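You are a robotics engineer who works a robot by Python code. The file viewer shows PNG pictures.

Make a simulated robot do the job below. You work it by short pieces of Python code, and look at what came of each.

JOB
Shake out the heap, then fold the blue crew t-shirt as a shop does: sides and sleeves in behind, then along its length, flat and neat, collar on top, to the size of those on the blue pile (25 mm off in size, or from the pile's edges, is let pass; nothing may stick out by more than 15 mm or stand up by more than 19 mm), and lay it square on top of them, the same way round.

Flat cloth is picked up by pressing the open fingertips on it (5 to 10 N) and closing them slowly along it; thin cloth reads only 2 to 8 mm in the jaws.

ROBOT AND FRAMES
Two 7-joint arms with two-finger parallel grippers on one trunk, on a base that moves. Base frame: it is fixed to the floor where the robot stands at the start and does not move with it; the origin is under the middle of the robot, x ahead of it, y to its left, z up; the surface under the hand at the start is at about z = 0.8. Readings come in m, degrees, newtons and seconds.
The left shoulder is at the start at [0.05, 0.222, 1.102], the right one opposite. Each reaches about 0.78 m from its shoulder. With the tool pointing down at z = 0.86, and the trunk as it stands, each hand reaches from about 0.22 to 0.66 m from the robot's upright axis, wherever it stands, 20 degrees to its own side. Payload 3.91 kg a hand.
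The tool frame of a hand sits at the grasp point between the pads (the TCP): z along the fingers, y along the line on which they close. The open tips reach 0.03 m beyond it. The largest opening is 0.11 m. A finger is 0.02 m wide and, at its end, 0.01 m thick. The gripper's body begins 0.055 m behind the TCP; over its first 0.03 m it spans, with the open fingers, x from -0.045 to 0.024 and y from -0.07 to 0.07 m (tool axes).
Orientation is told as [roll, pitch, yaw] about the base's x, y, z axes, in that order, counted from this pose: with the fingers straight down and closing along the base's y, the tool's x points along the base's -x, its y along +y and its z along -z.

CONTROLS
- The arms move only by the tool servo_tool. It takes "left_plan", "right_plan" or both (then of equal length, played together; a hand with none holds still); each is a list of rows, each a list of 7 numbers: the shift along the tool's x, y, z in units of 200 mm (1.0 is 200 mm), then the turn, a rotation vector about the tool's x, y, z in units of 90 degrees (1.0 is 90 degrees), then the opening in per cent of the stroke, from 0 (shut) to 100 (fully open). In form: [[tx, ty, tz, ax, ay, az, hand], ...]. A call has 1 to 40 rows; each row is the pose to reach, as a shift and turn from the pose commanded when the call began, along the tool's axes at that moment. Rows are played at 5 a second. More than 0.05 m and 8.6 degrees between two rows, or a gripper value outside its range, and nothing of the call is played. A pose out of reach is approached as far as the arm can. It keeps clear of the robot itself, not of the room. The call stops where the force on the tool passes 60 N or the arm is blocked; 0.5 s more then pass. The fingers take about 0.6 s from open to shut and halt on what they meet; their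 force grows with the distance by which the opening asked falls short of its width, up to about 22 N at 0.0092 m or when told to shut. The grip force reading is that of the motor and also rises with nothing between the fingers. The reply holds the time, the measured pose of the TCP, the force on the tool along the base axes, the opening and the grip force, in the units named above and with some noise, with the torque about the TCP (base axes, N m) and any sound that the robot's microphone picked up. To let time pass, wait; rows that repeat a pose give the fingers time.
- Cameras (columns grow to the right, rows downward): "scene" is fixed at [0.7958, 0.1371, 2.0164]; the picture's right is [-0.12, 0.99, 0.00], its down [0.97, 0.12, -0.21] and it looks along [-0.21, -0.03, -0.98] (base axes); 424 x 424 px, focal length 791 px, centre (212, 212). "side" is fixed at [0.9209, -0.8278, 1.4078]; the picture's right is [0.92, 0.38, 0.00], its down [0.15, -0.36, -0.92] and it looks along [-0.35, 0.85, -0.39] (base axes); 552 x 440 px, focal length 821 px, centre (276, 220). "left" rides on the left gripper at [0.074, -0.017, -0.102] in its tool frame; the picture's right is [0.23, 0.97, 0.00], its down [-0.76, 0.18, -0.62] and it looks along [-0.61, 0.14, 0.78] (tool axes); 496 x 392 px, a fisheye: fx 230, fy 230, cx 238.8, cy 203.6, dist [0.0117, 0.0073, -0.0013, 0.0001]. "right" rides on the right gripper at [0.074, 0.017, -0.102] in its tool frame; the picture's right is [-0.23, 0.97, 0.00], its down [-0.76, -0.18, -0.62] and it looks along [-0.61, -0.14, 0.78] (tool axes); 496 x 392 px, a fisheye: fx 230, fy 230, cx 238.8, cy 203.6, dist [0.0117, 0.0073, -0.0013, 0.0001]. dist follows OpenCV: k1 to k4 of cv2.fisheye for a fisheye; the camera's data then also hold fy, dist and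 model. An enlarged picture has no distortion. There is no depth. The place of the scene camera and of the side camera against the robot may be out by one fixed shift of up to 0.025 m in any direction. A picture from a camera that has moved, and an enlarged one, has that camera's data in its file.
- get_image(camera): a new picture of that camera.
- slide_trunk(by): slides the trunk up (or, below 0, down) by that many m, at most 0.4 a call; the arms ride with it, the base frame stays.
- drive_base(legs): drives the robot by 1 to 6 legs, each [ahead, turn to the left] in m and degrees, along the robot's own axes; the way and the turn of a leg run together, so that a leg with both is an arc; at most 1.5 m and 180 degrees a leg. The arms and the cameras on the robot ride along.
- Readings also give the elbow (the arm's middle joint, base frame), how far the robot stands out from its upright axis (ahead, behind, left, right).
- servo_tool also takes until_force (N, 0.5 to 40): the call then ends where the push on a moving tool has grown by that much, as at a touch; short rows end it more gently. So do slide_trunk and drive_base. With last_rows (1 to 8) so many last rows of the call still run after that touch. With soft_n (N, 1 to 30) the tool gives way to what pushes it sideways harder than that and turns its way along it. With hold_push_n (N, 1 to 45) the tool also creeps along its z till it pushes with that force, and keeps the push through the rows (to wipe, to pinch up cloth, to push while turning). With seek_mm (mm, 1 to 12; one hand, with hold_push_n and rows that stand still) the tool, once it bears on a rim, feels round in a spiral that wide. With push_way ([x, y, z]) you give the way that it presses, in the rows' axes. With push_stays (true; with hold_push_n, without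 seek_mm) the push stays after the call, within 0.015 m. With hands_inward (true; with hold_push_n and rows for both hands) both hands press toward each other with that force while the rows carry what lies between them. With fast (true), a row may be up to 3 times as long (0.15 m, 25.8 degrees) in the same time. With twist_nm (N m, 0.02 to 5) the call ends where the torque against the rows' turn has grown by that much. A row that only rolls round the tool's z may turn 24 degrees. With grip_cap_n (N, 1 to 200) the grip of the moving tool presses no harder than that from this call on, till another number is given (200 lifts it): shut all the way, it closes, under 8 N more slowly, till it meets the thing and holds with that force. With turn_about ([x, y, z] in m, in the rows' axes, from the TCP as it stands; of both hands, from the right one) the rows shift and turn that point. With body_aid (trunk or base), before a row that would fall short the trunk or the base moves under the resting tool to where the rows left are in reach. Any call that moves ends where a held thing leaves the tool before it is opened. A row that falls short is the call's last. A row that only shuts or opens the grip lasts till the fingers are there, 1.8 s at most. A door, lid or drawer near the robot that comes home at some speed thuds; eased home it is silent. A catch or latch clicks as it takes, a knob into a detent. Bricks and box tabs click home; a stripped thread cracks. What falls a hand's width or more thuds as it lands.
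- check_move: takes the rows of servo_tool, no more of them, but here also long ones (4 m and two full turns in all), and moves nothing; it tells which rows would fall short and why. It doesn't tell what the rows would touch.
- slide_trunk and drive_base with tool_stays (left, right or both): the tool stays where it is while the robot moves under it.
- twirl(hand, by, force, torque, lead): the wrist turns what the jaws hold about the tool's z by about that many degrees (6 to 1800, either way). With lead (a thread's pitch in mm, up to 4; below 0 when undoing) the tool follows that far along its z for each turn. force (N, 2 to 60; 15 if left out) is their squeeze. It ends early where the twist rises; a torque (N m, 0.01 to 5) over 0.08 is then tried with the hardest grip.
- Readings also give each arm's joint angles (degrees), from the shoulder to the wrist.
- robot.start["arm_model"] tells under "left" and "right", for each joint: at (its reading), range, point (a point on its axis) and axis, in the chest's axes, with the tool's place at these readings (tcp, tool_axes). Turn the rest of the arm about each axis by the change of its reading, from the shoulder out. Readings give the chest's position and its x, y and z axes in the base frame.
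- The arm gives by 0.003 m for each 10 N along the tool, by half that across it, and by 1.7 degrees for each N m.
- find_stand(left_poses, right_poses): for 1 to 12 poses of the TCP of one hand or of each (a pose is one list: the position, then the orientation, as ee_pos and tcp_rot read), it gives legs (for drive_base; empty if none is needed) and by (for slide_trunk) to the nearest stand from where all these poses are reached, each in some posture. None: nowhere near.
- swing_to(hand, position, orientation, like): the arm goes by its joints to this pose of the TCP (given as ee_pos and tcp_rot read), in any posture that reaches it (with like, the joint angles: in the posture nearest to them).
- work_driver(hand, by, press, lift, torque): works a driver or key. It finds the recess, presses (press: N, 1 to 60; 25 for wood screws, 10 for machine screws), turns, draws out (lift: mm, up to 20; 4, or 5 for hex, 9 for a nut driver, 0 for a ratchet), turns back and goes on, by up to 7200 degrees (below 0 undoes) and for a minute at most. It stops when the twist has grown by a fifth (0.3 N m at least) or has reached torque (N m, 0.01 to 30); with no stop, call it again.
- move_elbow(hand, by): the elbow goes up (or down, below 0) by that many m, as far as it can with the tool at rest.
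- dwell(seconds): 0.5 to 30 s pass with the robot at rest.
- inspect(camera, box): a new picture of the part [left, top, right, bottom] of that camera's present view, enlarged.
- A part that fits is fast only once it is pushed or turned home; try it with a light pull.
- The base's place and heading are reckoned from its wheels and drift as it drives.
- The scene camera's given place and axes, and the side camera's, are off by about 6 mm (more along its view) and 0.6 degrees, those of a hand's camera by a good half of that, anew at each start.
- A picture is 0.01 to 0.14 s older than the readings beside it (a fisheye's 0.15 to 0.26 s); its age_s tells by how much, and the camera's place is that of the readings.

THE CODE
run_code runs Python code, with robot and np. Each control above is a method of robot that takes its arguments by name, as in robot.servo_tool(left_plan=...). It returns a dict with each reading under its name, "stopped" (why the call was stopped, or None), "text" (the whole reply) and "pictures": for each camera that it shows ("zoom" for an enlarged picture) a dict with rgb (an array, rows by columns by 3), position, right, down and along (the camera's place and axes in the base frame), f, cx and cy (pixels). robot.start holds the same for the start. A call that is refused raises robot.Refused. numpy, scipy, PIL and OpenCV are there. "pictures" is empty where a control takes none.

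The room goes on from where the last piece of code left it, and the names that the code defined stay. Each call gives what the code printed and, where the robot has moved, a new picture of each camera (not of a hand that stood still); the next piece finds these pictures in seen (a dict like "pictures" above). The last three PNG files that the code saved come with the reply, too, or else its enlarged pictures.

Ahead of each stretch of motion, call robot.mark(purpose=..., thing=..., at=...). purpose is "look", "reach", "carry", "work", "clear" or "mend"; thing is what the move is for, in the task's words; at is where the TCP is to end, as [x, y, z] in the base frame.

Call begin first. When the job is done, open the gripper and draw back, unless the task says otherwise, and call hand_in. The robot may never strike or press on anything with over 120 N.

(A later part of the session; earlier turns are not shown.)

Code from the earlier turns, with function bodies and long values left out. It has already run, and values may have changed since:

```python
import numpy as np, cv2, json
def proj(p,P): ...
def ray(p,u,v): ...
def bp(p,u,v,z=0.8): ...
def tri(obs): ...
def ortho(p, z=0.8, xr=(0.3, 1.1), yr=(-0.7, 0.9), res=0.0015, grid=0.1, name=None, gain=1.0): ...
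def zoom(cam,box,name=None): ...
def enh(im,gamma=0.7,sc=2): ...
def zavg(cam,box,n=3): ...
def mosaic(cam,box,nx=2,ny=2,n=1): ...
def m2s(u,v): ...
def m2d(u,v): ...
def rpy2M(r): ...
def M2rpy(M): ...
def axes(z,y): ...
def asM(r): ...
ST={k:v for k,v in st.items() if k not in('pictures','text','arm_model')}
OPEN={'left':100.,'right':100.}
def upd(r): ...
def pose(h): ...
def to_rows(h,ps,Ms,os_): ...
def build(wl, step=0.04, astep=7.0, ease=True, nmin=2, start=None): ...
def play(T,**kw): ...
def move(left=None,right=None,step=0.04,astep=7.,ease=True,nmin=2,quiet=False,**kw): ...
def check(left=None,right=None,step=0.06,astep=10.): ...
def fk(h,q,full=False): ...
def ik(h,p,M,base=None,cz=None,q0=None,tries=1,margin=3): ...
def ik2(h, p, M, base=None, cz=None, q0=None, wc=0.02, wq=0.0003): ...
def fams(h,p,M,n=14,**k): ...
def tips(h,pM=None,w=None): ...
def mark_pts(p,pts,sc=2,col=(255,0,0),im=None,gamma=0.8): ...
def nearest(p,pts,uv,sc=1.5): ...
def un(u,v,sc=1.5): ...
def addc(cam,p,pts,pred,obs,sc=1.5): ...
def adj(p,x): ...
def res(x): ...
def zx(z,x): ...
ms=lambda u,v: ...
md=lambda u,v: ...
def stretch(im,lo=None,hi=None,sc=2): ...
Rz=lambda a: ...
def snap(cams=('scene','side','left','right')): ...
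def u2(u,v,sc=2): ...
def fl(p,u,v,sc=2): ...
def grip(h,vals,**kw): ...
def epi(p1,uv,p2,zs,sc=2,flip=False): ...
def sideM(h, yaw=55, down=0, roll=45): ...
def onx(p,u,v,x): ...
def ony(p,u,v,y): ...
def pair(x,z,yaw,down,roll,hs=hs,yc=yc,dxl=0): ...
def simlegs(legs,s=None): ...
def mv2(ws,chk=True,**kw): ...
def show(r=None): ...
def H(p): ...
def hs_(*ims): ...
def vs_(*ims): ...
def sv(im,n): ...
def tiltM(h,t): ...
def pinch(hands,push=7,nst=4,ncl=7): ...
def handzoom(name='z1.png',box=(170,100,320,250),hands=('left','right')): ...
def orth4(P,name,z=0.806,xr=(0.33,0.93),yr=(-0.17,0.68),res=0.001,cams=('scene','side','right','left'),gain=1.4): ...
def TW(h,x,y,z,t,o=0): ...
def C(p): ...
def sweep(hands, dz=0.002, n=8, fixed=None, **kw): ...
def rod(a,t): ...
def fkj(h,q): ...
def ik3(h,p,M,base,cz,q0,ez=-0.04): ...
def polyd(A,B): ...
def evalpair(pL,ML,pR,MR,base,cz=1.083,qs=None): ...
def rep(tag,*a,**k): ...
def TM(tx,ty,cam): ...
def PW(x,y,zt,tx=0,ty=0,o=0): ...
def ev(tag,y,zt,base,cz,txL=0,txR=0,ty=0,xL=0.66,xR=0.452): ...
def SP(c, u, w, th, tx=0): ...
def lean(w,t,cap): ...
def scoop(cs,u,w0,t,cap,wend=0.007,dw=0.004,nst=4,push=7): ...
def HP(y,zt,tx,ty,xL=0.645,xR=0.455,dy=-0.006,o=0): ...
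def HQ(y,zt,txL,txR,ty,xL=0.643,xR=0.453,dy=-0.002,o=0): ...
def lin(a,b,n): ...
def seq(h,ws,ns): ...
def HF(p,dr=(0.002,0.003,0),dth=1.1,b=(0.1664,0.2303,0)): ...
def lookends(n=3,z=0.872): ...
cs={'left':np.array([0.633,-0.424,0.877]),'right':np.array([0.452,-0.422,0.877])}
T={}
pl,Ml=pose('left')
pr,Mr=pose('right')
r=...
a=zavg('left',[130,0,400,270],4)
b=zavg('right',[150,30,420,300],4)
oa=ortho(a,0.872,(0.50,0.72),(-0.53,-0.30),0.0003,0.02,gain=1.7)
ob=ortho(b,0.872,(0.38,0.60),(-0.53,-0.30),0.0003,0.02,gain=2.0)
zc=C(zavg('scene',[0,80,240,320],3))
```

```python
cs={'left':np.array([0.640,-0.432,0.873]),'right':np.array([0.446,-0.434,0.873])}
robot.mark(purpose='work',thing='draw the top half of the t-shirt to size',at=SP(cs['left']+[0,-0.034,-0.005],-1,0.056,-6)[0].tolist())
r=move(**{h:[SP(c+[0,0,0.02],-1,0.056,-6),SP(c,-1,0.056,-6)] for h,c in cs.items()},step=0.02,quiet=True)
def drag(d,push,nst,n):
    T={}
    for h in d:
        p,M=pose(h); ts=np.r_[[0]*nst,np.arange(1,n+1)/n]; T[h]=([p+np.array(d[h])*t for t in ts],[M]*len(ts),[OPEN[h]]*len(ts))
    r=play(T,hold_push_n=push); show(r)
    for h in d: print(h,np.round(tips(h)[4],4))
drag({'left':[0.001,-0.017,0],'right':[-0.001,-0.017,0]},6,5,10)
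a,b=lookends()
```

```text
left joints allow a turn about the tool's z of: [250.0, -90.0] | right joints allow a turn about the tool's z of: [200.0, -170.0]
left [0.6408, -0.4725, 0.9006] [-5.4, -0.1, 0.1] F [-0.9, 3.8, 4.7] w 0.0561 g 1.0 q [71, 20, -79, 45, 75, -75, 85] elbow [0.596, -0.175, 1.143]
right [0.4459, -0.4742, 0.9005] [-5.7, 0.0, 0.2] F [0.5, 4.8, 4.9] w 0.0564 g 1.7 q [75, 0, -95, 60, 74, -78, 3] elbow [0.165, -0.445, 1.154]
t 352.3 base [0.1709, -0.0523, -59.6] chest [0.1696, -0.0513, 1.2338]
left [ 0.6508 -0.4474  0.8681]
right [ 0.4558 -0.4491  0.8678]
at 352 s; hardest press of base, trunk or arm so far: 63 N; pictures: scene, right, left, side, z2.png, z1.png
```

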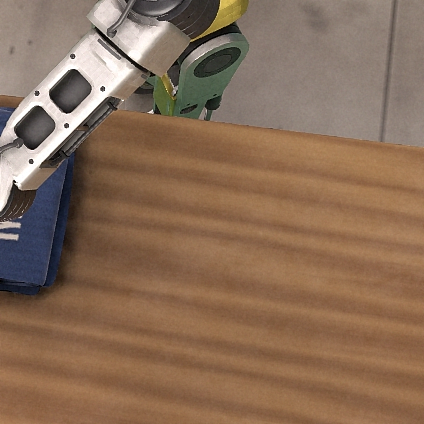

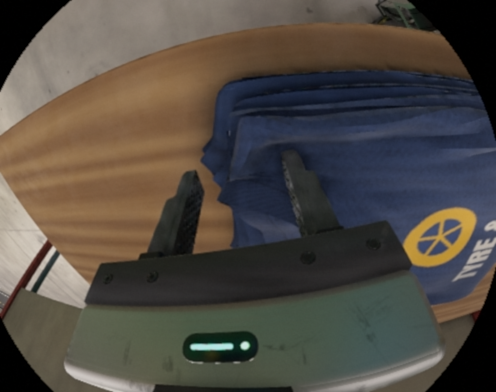

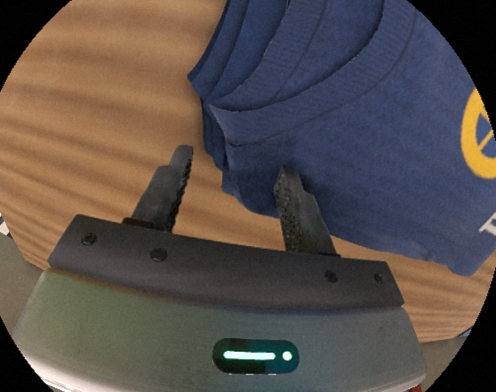

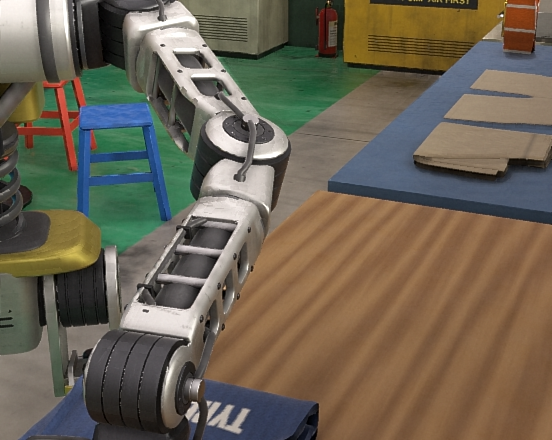

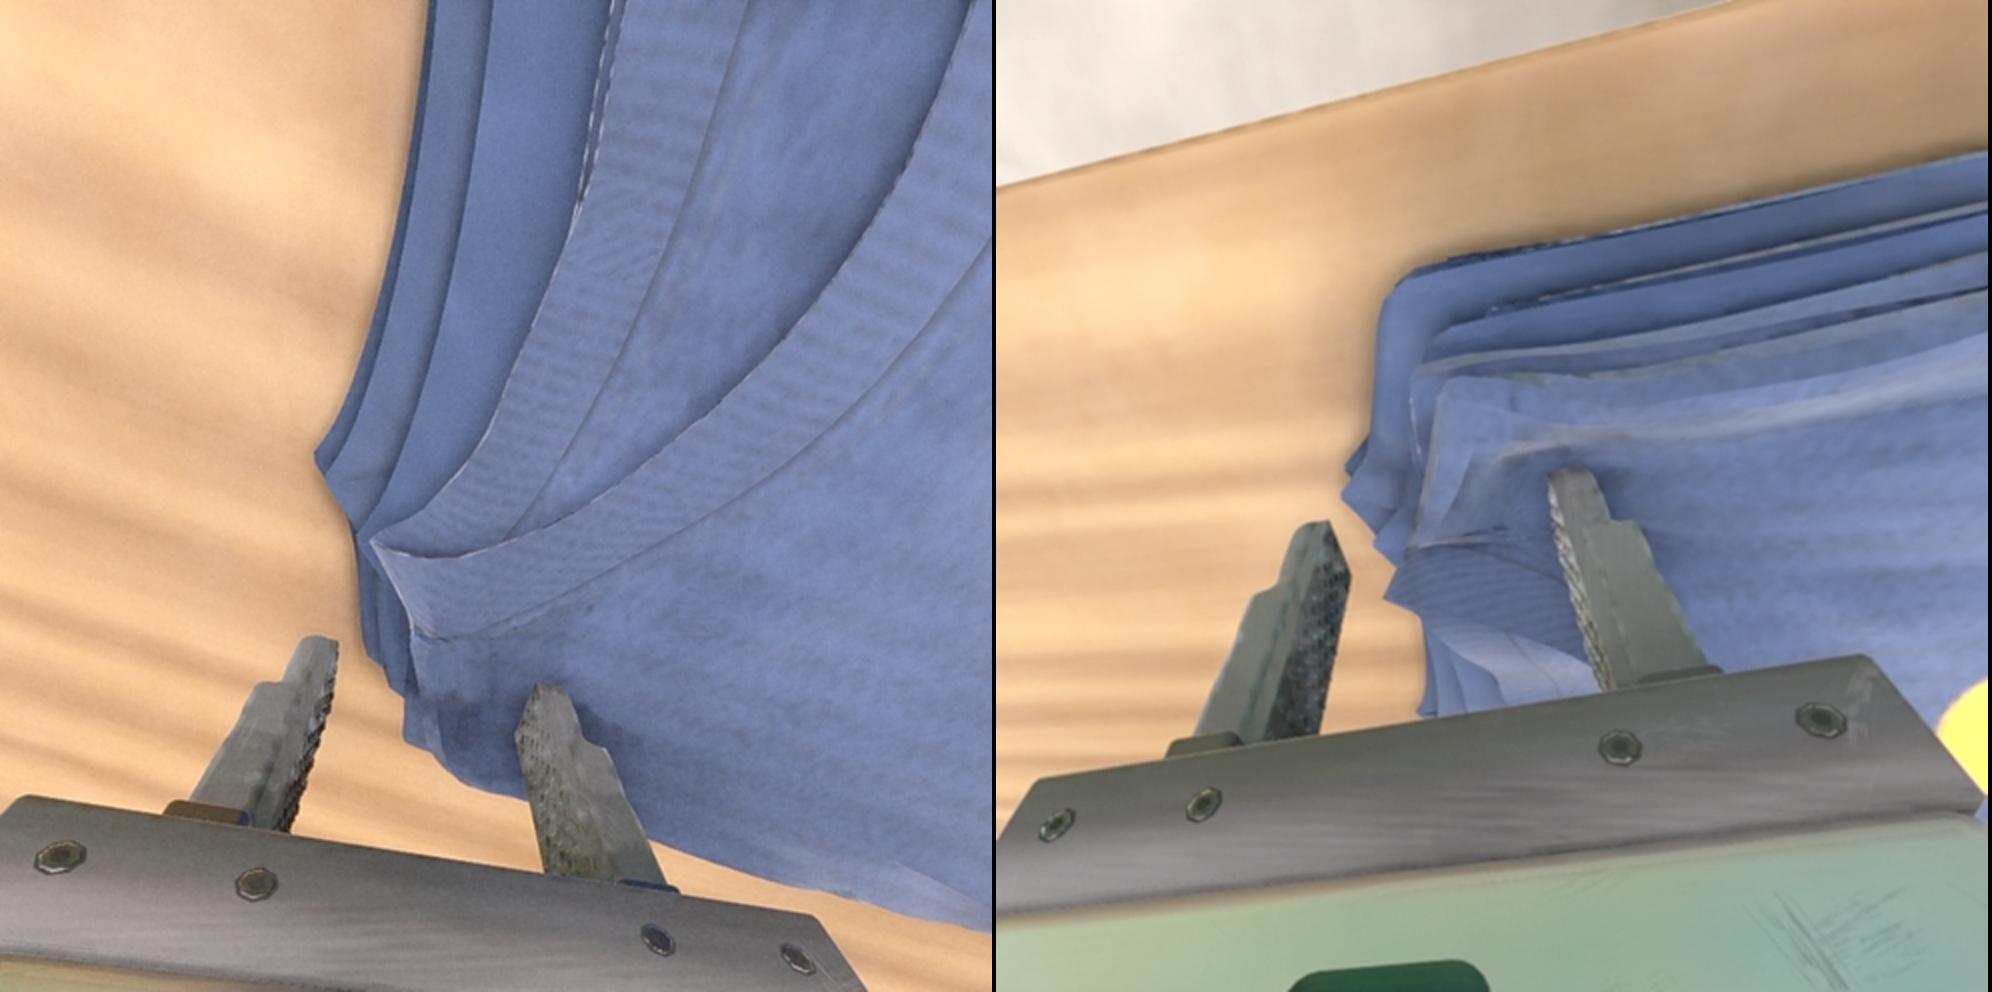

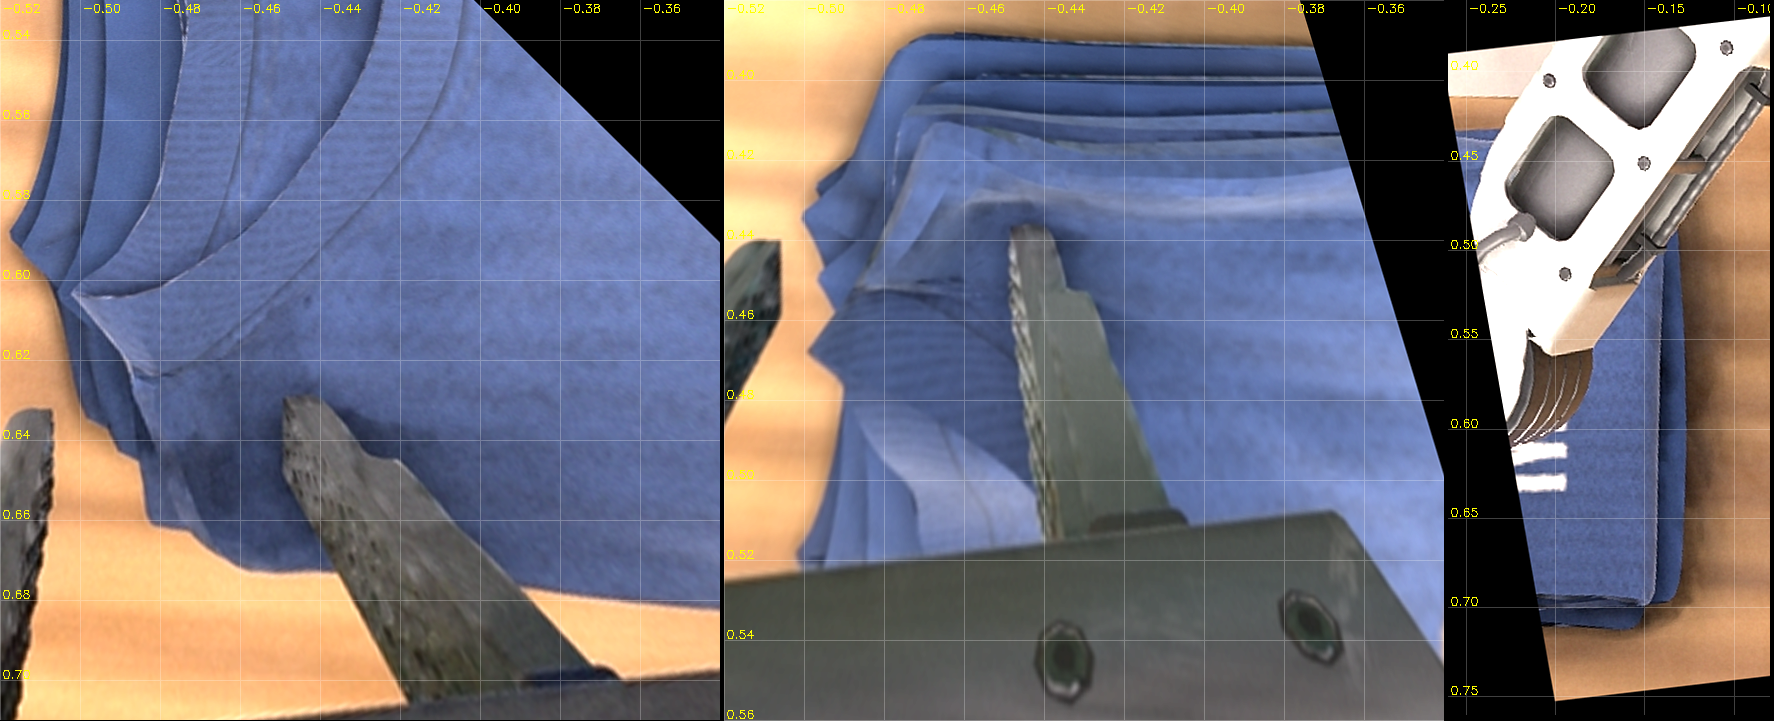

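```python
cur={'left':np.array([0.6408,-0.4474,0.8681]),'right':np.array([0.4458,-0.4491,0.8678])}
cs={'left':np.array([0.630,-0.472,0.873]),'right':np.array([0.452,-0.473,0.873])}
robot.mark(purpose='work',thing='smooth the shoulders of the t-shirt',at=SP(cs['left']+[0,-0.013,-0.005],-1,0.056,-6)[0].tolist())
W={h:[SP(cur[h]+[0,-0.003,0.008],-1,0.056,-6),SP((cur[h]+c)/2+[0,-0.004,0.008],-1,0.056,-7),SP(c,-1,0.056,-8)] for h,c in cs.items()}
rr=check(**{h:W[h]+[SP(cs[h]+[0,-0.015,-0.006],-1,0.056,-8)] for h in W})
if 'short' not in rr['text']:
    r=play({h:seq(h,W[h],[1,2,2]) for h in W})
    drag({'left':[0.001,-0.013,0],'right':[-0.001,-0.013,0]},8,5,8)
    a,b=lookends()
```

```text
2 rows: every row is in reach
left joints allow a turn about the tool's z of: [250.0, -90.0] | right joints allow a turn about the tool's z of: [180.0, -170.0]
left [0.6303, -0.5099, 0.8995] [-7.8, 0.1, 0.0] F [-0.5, 3.4, 6.2] w 0.0561 g 0.8 q [72, 9, -77, 29, 75, -72, 78] elbow [0.556, -0.213, 1.147]
right [0.4504, -0.5111, 0.8999] [-7.6, -0.2, 0.0] F [-0.7, 4.1, 5.7] w 0.0564 g 0.8 q [75, -2, -94, 51, 73, -76, -4] elbow [0.173, -0.44, 1.154]
t 356.7 base [0.1709, -0.0523, -59.6] chest [0.1695, -0.0511, 1.2338]
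left [ 0.6402 -0.4862  0.866 ]
right [ 0.4605 -0.4871  0.8665]
at 357 s; hardest press of base, trunk or arm so far: 63 N; pictures: scene, right, left, side, z2.png, z1.png
```

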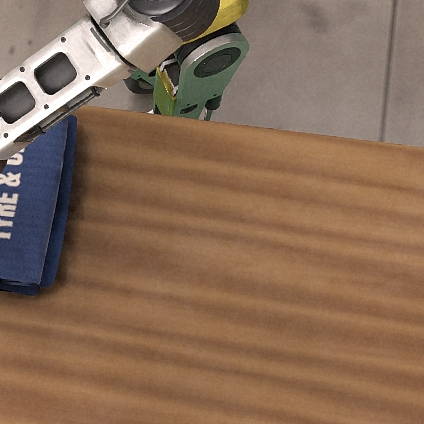

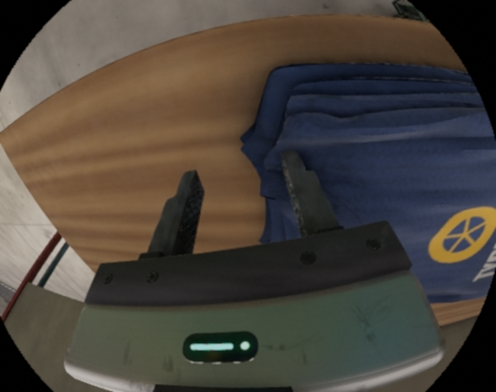

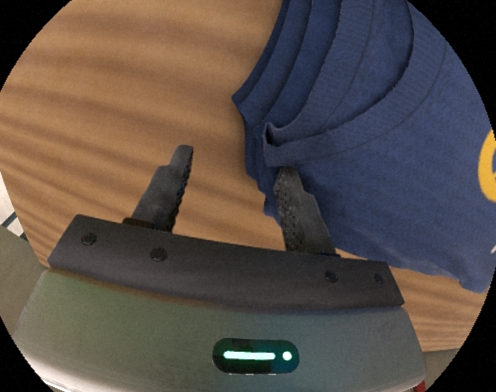

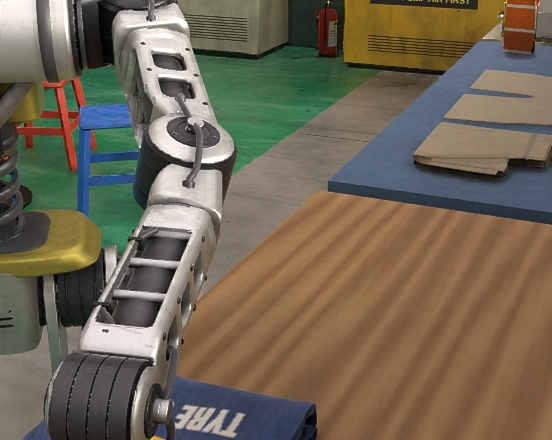

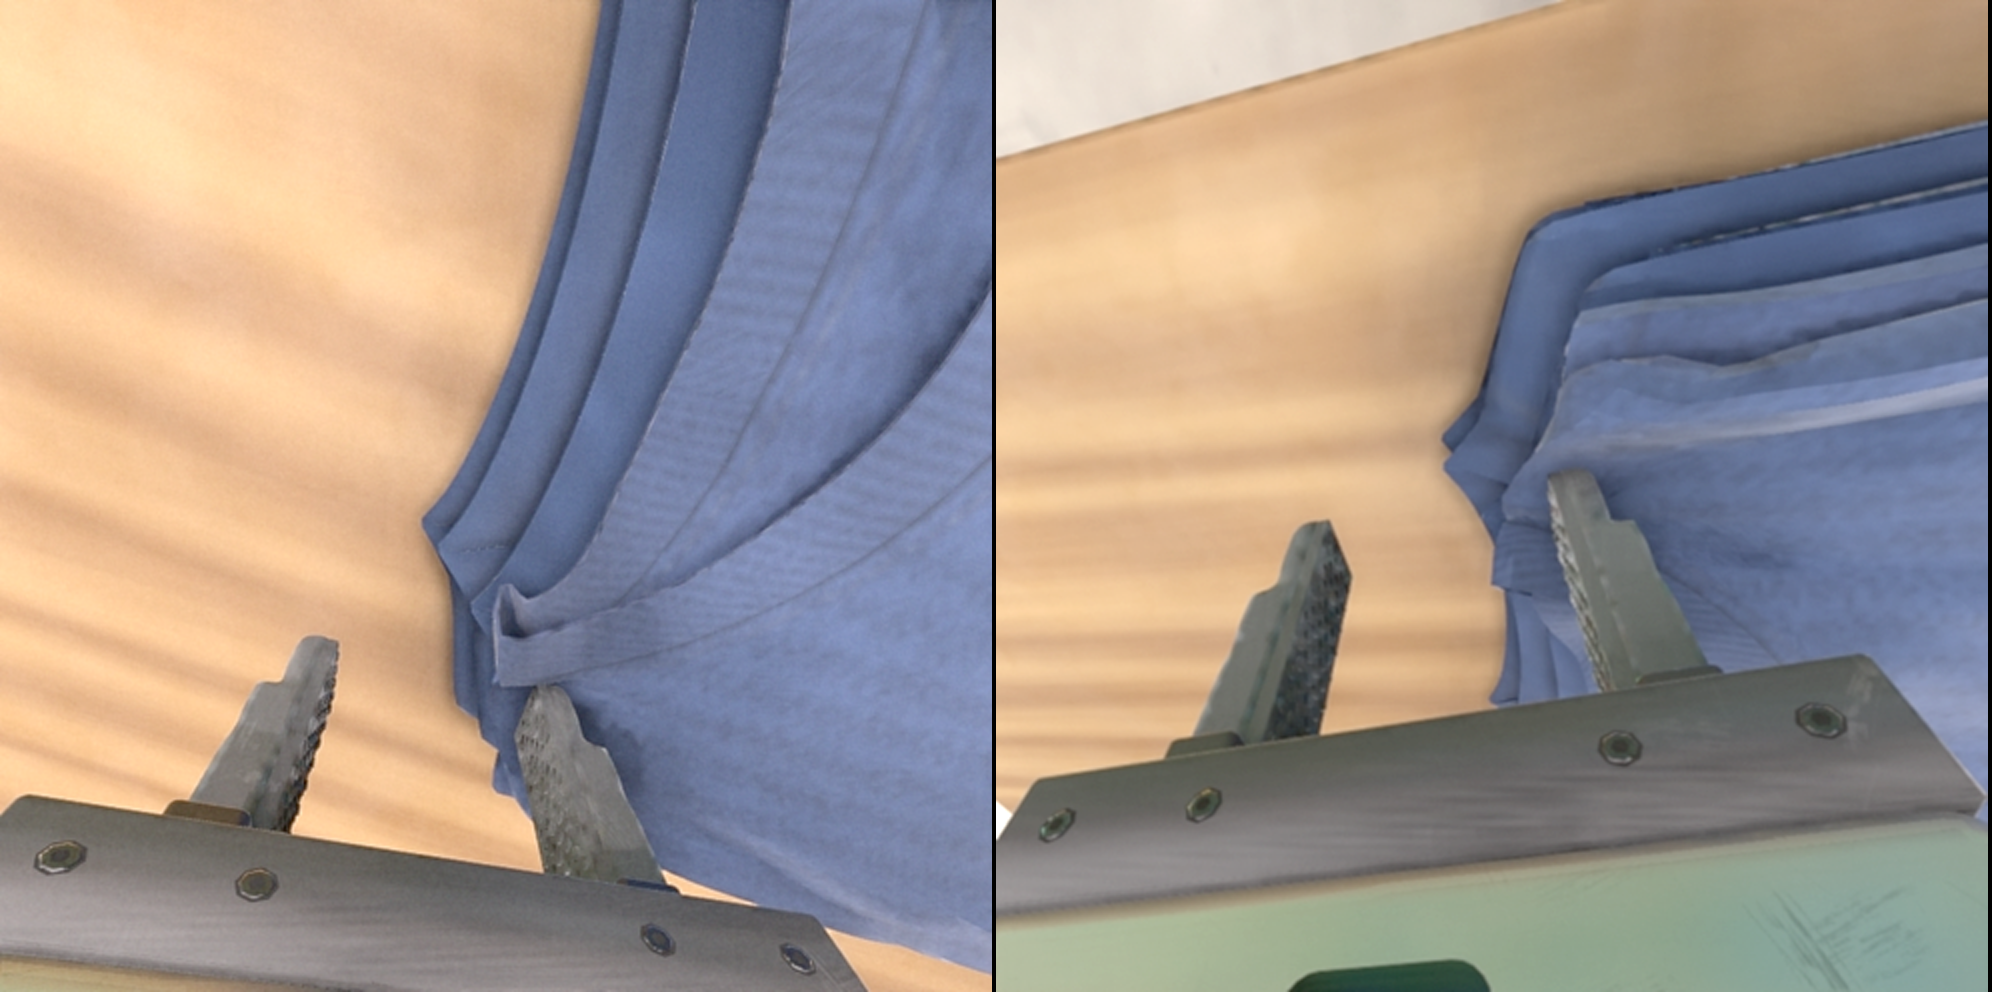

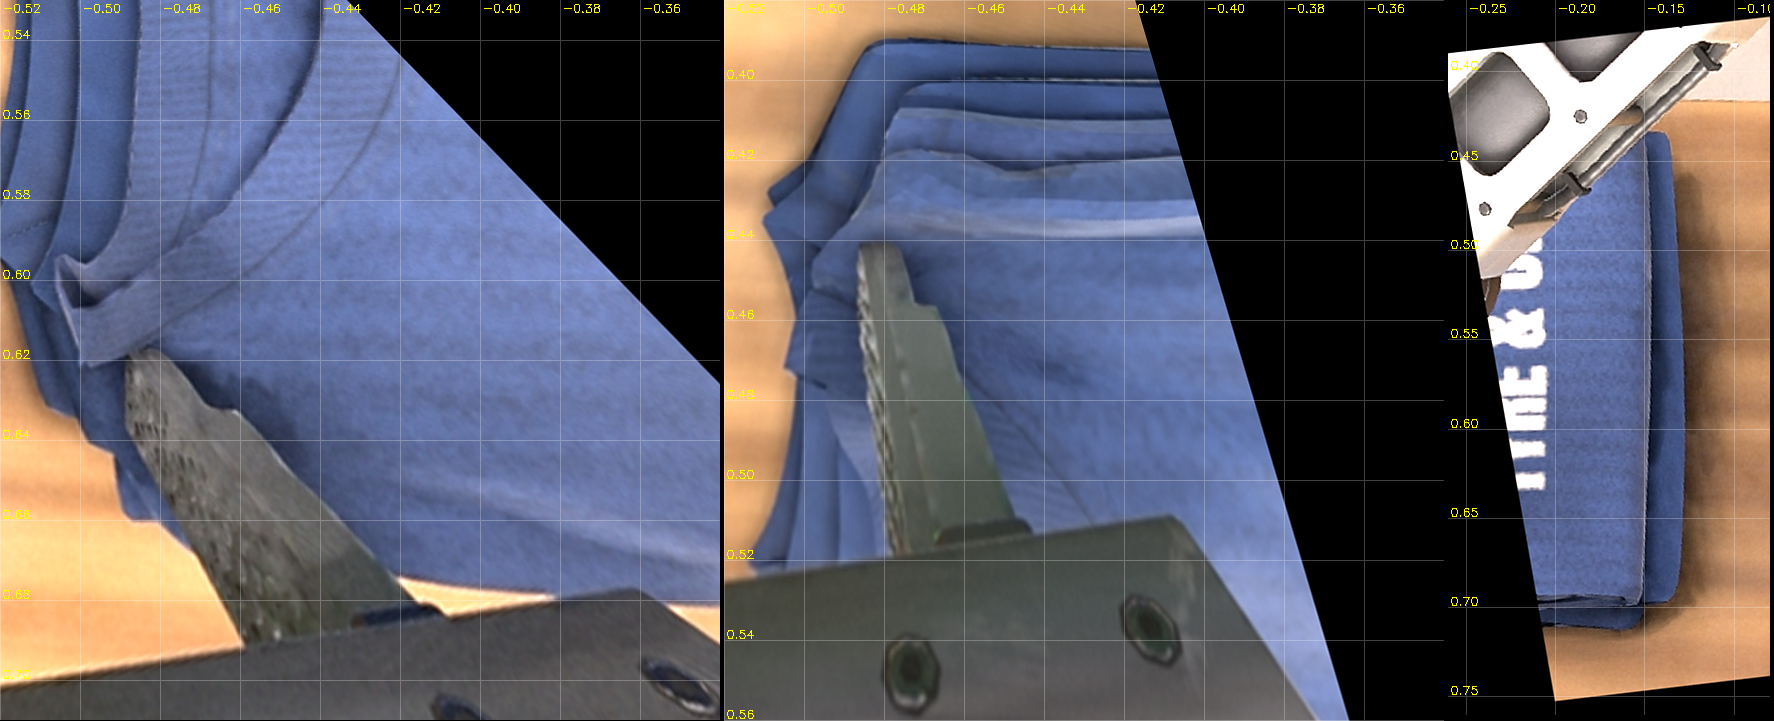

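```python
pl,Ml=pose('left'); pr,Mr=pose('right')
wl=[(pl+[0,0.002,0.025],Ml,None),(np.array([0.655,-0.478,0.97]),Ml,None)]
wr=[(pr+[0,0.002,0.025],Mr,None),(np.array([0.455,-0.478,0.97]),Mr,None)]
robot.mark(purpose='clear',thing='folded t-shirt',at=wl[-1][0].tolist())
r=move(left=wl,right=wr,step=0.02)
def lookall():
    P=snap()
    a=zavg('left',[130,0,400,270],4); b=zavg('right',[150,30,420,300],4)
    sv(hs_(enh(a['rgb']*1.4),enh(b['rgb']*1.6)),'z2.png')
    oa=ortho(a,0.872,(0.50,0.72),(-0.53,-0.30),0.0003,0.02,gain=1.7); ob=ortho(b,0.872,(0.38,0.60),(-0.53,-0.30),0.0003,0.02,gain=2.0)
    zc=C(zavg('scene',[0,80,240,320],3))
    sv(hs_(np.array(oa),np.array(ob),np.array(ortho(zc,0.872,(0.36,0.76),(-0.26,-0.08),0.00056,0.05,gain=1.6))),'z1.png')
    return P,a,b
P,a,b=lookall(); V1=(P,a,b)
```

```text
left joints allow a turn about the tool's z of: [250.0, -90.0] | right joints allow a turn about the tool's z of: [170.0, -170.0]
left [0.6556, -0.4783, 0.9669] [-8.5, 0.0, -0.1] F [-1.6, -0.9, 0.2] w 0.0558 g 0.0 q [75, 24, -74, 51, 74, -80, 85] elbow [0.613, -0.165, 1.167]
right [0.4548, -0.4792, 0.9666] [-8.2, -0.1, -0.1] F [-0.4, 0.2, -0.8] w 0.0561 g 0.1 q [80, 0, -91, 64, 74, -85, 5] elbow [0.167, -0.452, 1.184]
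t 358.5 base [0.1708, -0.0523, -59.6] chest [0.1702, -0.0519, 1.2338]
at 358 s; hardest press of base, trunk or arm so far: 63 N; pictures: scene, right, left, side, z2.png, z1.png
```

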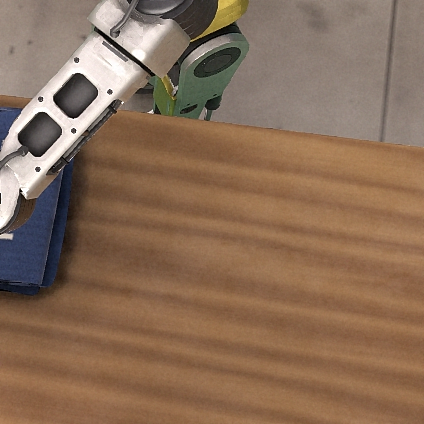

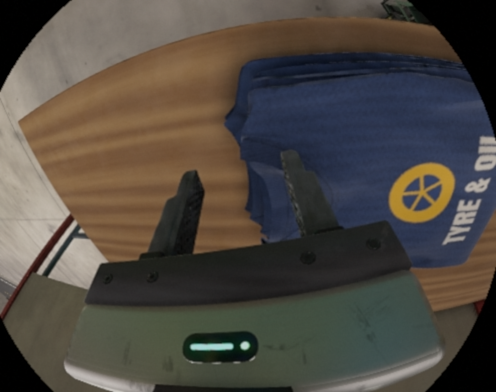

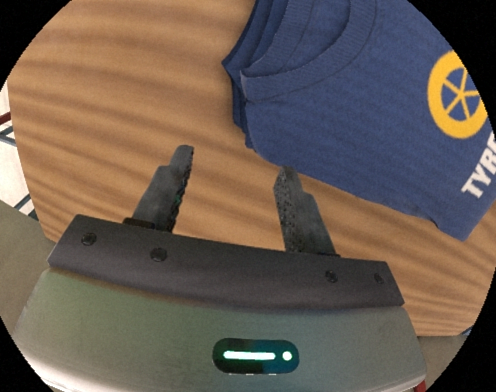

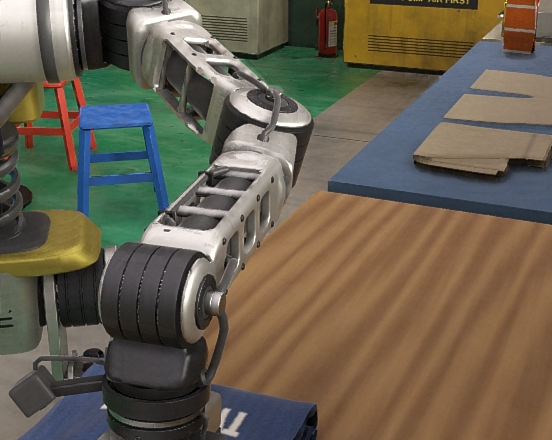

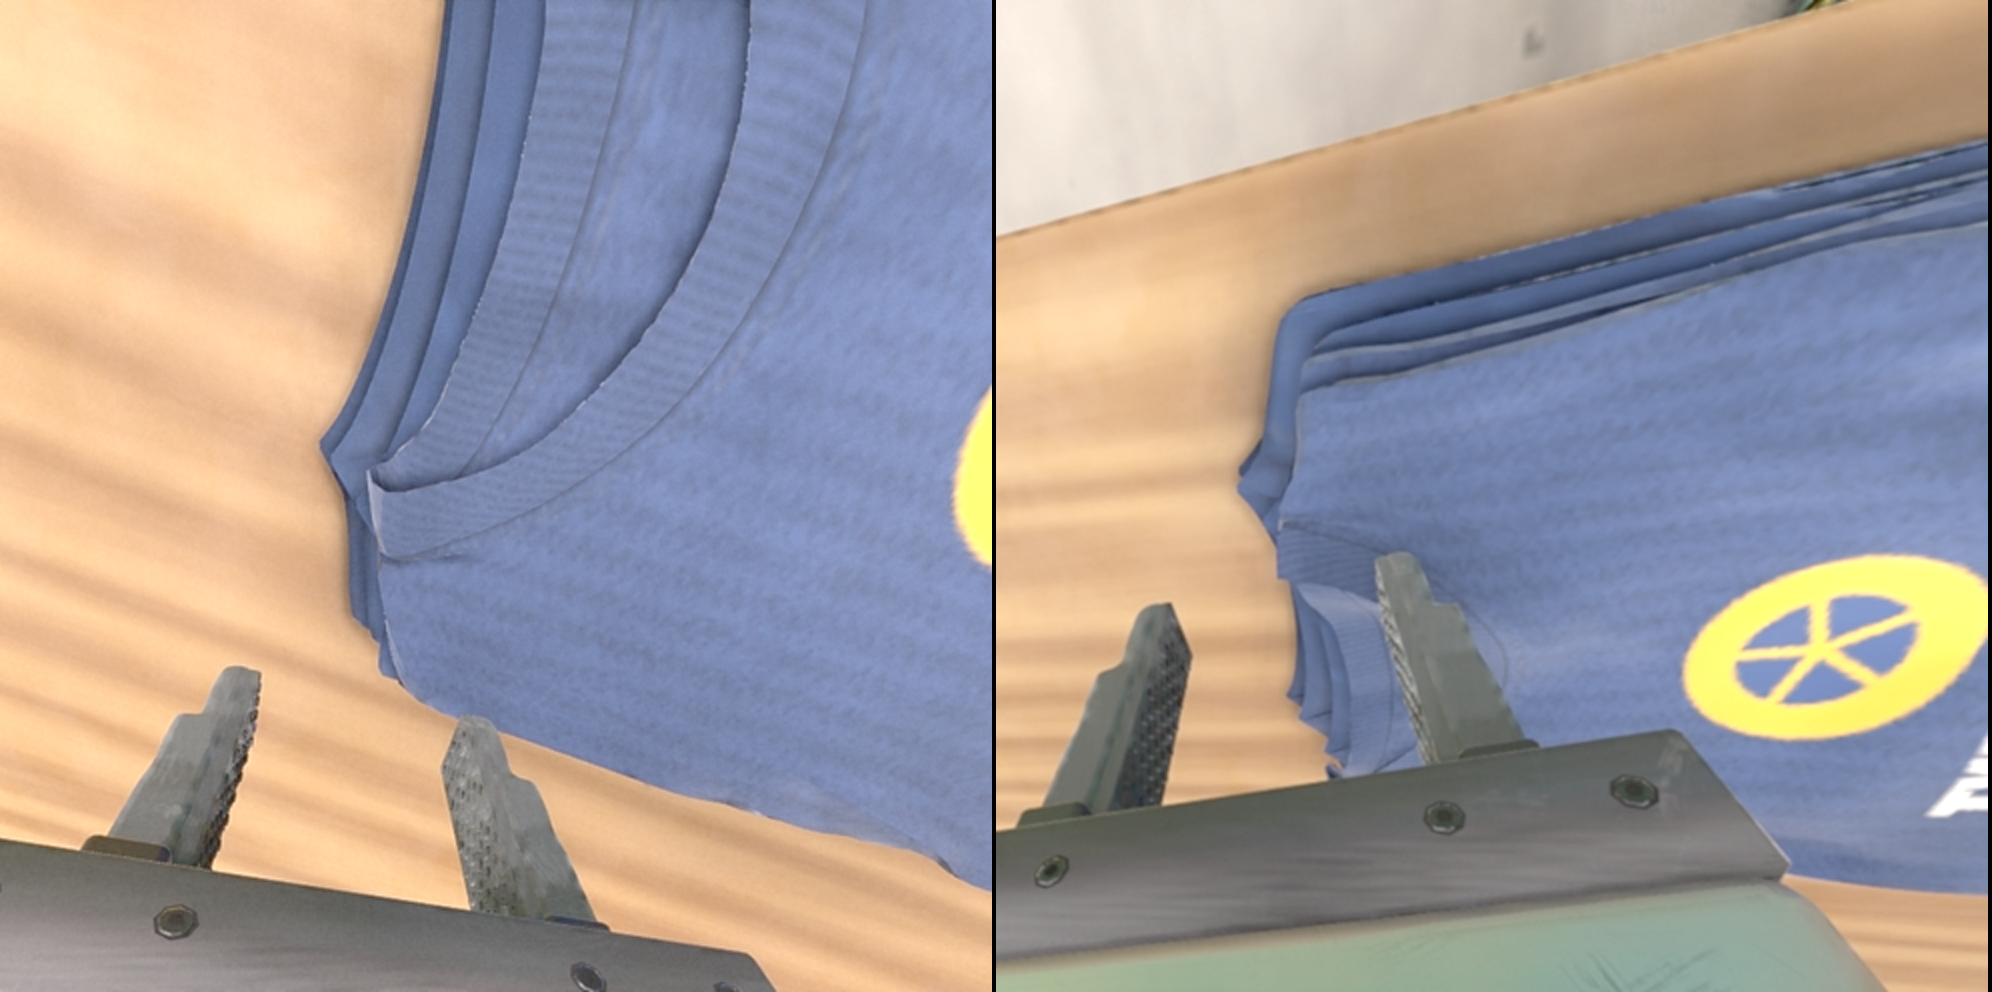

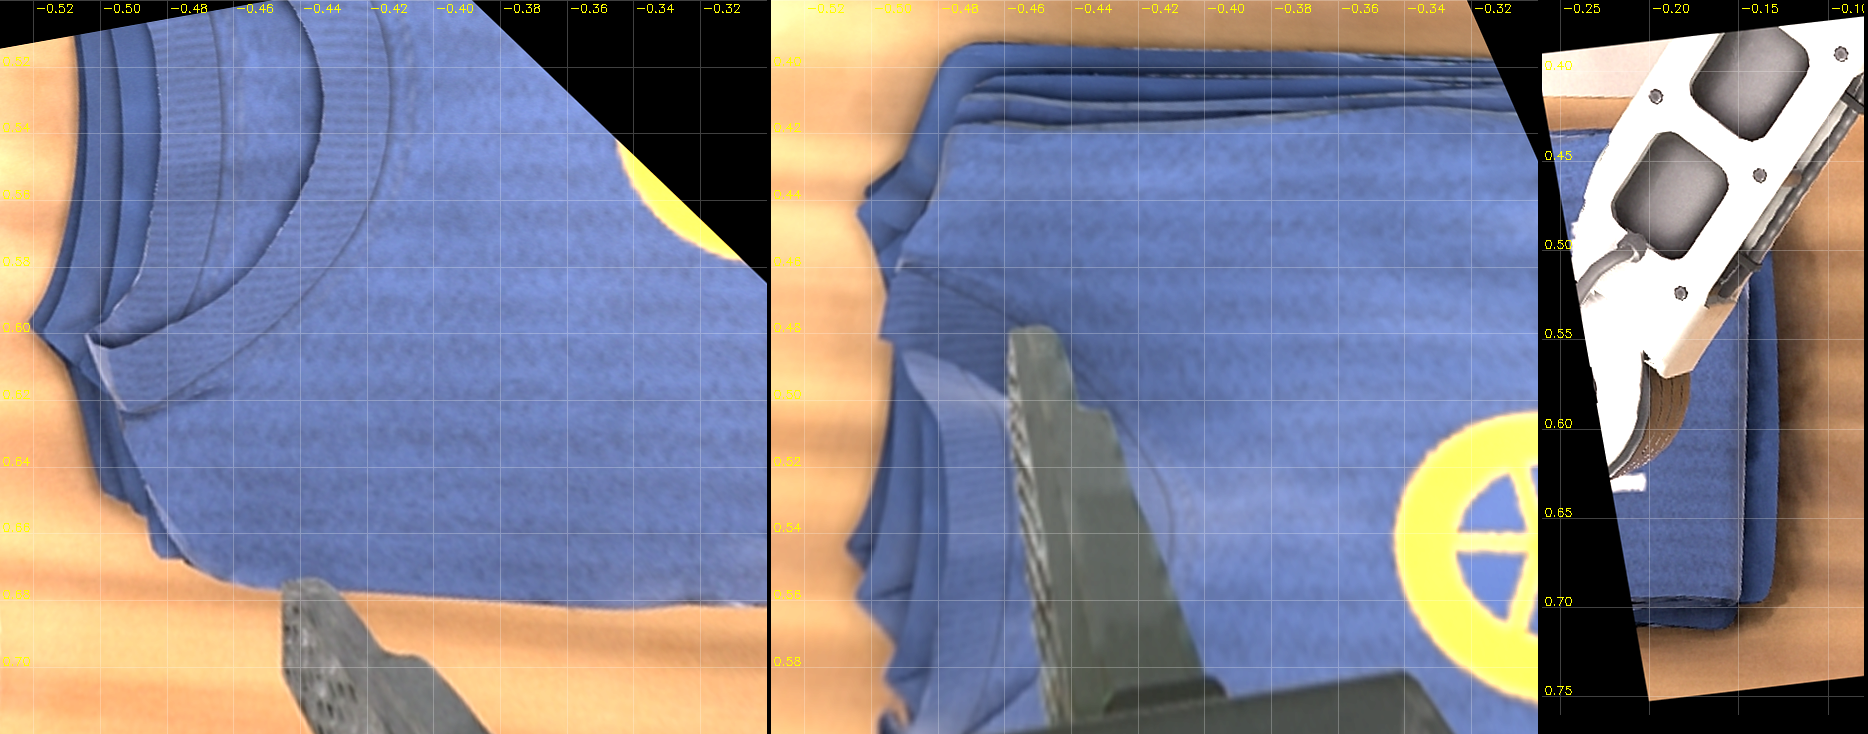

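```python
a=zavg('left',[205,30,315,140],4); b=zavg('right',[215,130,335,250],4)
ia=enh(a['rgb']*1.5); ib=enh(b['rgb']*1.7); print(ia.shape,ib.shape,a['rgb'].shape)
sv(hs_(ia,ib),'z1.png'); ZA,ZB=a,b
print(a['position'],b['position'])
```

```text
(992, 992, 3) (992, 992, 3) (496, 496, 3)
[ 0.5818 -0.4802  1.0703] [ 0.3801 -0.4478  1.0645]
at 358 s; hardest press of base, trunk or arm so far: 63 N; pictures: z1.png
```

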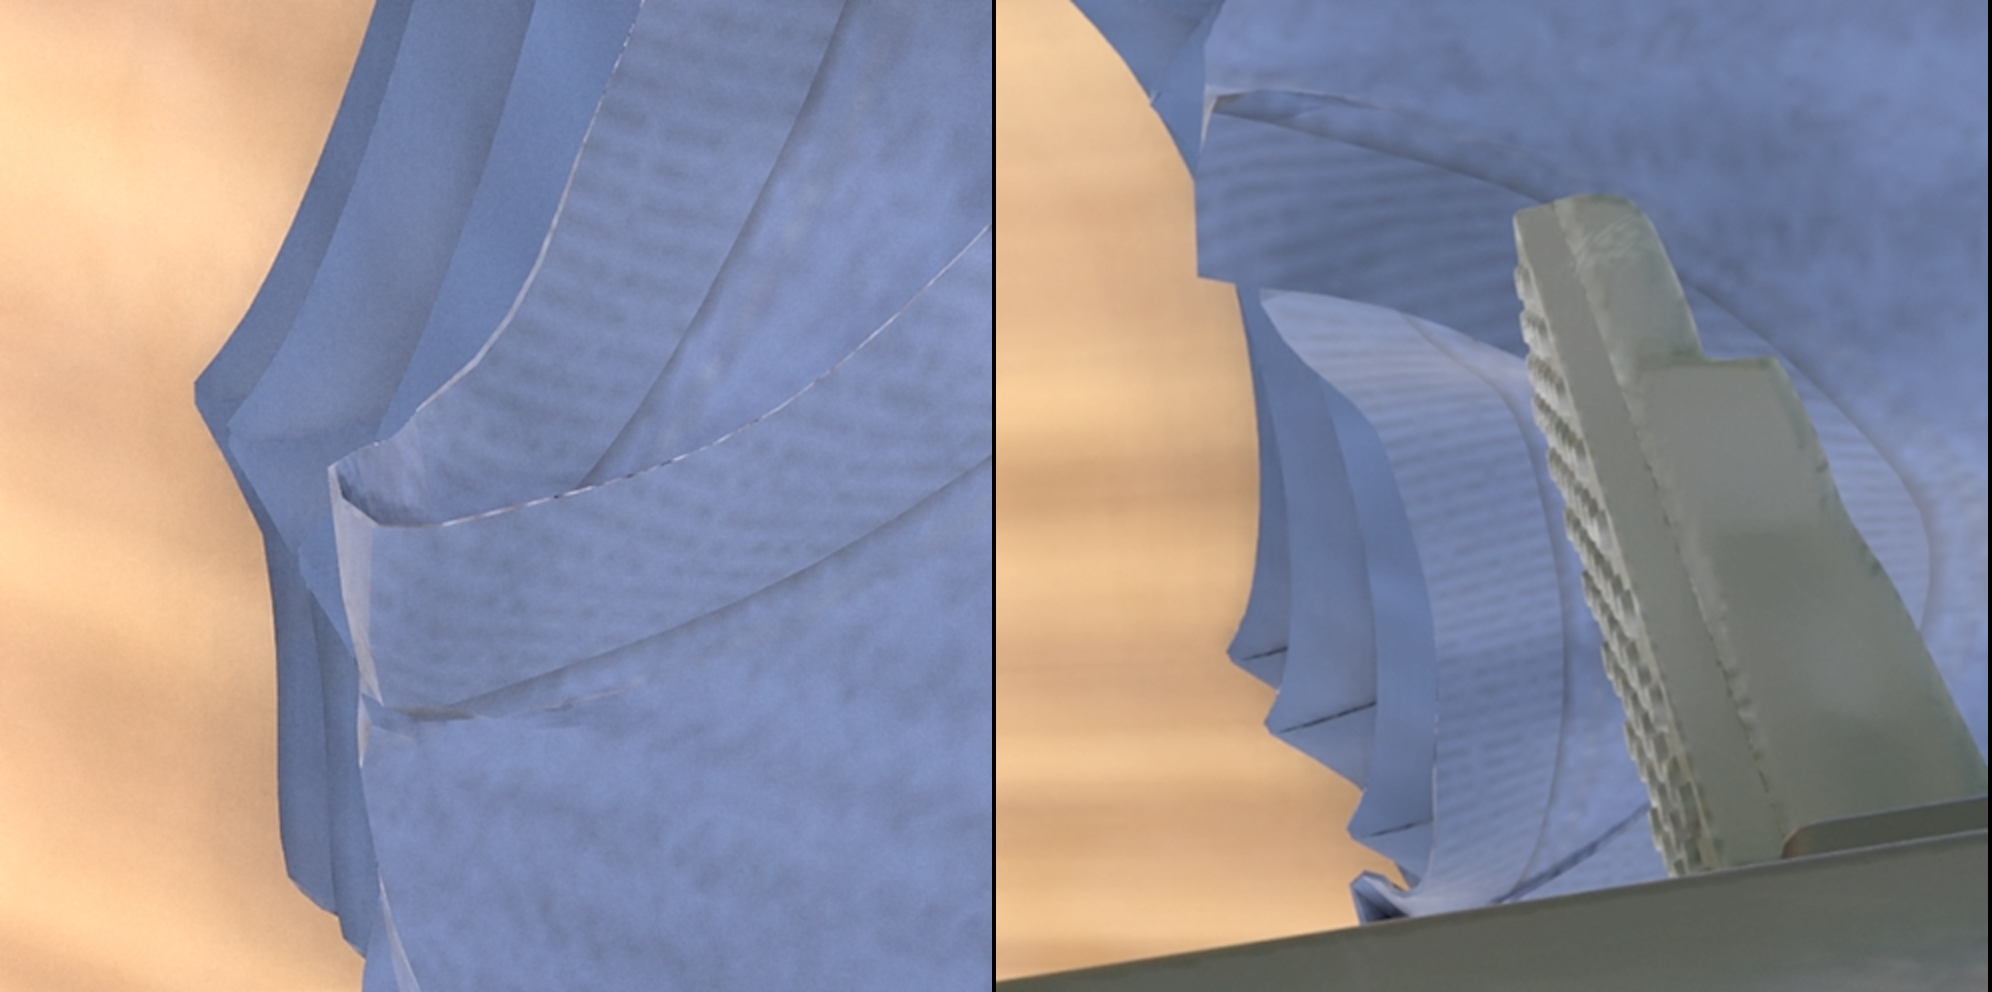

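```python
def T2(pa,pb): return tri([(ZA,pa[0]/2,pa[1]/2),(ZB,(pb[0]-996)/2,pb[1]/2)])
for nm,pa,pb in[('bottom tip',(195,392),(1229,655)),('mid tip',(229,433),(1265,725)),('top tip',(298,556),(1348,830)),('mine tip',(329,468),(1353,886)),('mine back band kink',(417,411),(1418,898))]:
    print(nm,T2(pa,pb))
```

```text
bottom tip (array([ 0.6029, -0.532 ,  0.8033]), [np.float64(0.003230161465073199), np.float64(0.003230316517096667)])
mid tip (array([ 0.605 , -0.5226,  0.8224]), [np.float64(0.002916425815808965), np.float64(0.002916550526035936)])
top tip (array([ 0.6149, -0.5068,  0.8418]), [np.float64(0.0029758384334378054), np.float64(0.0029759417191637673)])
mine tip (array([ 0.6014, -0.5018,  0.8676]), [np.float64(0.0029865600360657807), np.float64(0.002986684264946472)])
mine back band kink (array([ 0.5931, -0.4907,  0.8781]), [np.float64(0.004539014281957492), np.float64(0.004539229366225389)])
at 358 s; hardest press of base, trunk or arm so far: 63 N; pictures: none, as the robot has not moved
```

```python
b=(0.1708,-0.0523)
for cz in(1.234,1.174):
  for hd in(-59.6,-66):
    for th in(2,4):
        l=SP([0.611,-0.474,0.869],-1,0.038,th); r_=SP([0.468,-0.474,0.869],-1,0.038,th,7)
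        rep(f'cz{cz} h{hd} th{th}',l[0],l[1],r_[0],r_[1],(*b,hd),cz=cz)
```

```text
cz1.234 h-59.6 th2                 L err 0.000 m  16 ez 1.18 [  83    1 -131   22  126  -70   76] | R err 0.000 m  21 ez 1.19 [  84   -2 -114   51  104  -61   -9] | d 0.15
cz1.234 h-59.6 th4                 L err 0.002 m   2 ez 1.16 [  76   -5 -104    4  100  -79   70] | R err 0.000 m  20 ez 1.19 [  84   -3 -116   48  109  -61  -12] | d 0.15
cz1.234 h-66 th2                   L err 0.000 m  33 ez 1.19 [  83   20 -114   44  105  -70   89] | R err 0.000 m   7 ez 1.19 [  84  -16 -125   36  119  -61  -19] | d 0.15
cz1.234 h-66 th4                   L err 0.000 m  29 ez 1.19 [  84   17 -118   39  110  -71   86] | R err 0.000 m   5 ez 1.19 [  84  -18 -130   32  128  -61  -24] | d 0.15
cz1.174 h-59.6 th2                 L err 0.000 m  32 ez 1.13 [ 82  10 -94  35  90 -83  85] | R err 0.000 m  26 ez 1.13 [ 83   3 -96  57  90 -74  -5] | d 0.15
cz1.174 h-59.6 th4                 L err 0.000 m  27 ez 1.13 [ 82   7 -95  29  91 -85  82] | R err 0.000 m  25 ez 1.13 [ 83   2 -96  55  92 -74  -7] | d 0.15
cz1.174 h-66 th2                   L err 0.000 m  32 ez 1.13 [ 82  25 -92  51  88 -83  93] | R err 0.000 m  14 ez 1.13 [ 82  -9 -97  44  92 -74 -12] | d 0.15
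cz1.174 h-66 th4                   L err 0.000 m  30 ez 1.13 [ 82  23 -93  47  88 -85  91] | R err 0.000 m  13 ez 1.13 [ 82 -10 -97  42  95 -75 -15] | d 0.15
at 358 s; hardest press of base, trunk or arm so far: 63 N; pictures: none, as the robot has not moved
```

```python
cs={'left':np.array([0.611,-0.474,0.869]),'right':np.array([0.468,-0.474,0.869])}; TX={'left':0,'right':7}; w0=0.039
W={h:[SP(c+[0,0,0.068],-1,w0,4,TX[h])] for h,c in cs.items()}
rr=check(**W)
if 'short' not in rr['text']:
    robot.mark(purpose='reach',thing='collar of the t-shirt',at=SP(cs['left'],-1,w0,4)[0].tolist())
    r=move(**W,step=0.02,astep=4,quiet=True)
    r=upd(robot.slide_trunk(by=-0.06)); show(r)
    for h in cs: print(h,np.round(tips(h)[[0,4]],4))
    a,b=lookends()
```

```text
2 rows: every row is in reach
left [0.6108, -0.4956, 0.9069] [3.8, 0.2, -0.1] F [-1.2, 1.5, 0.4] w 0.0408 g 0.2 q [79, 7, -78, 29, 75, -90, 81] elbow [0.55, -0.227, 1.122]
right [0.4644, -0.4957, 0.9058] [4.0, -6.8, -0.8] F [-1.0, 0.3, 1.3] w 0.0381 g 0.1 q [78, 2, -85, 55, 82, -81, -7] elbow [0.159, -0.456, 1.114]
t 361.4 base [0.1709, -0.0523, -59.6] chest [0.1701, -0.052, 1.1734]
left [[ 0.6207 -0.514   0.8756]
 [ 0.6207 -0.4733  0.8783]]
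right [[ 0.4778 -0.5128  0.8759]
 [ 0.478  -0.4748  0.8786]]
at 361 s; hardest press of base, trunk or arm so far: 63 N; pictures: scene, right, left, side, z2.png, z1.png
```

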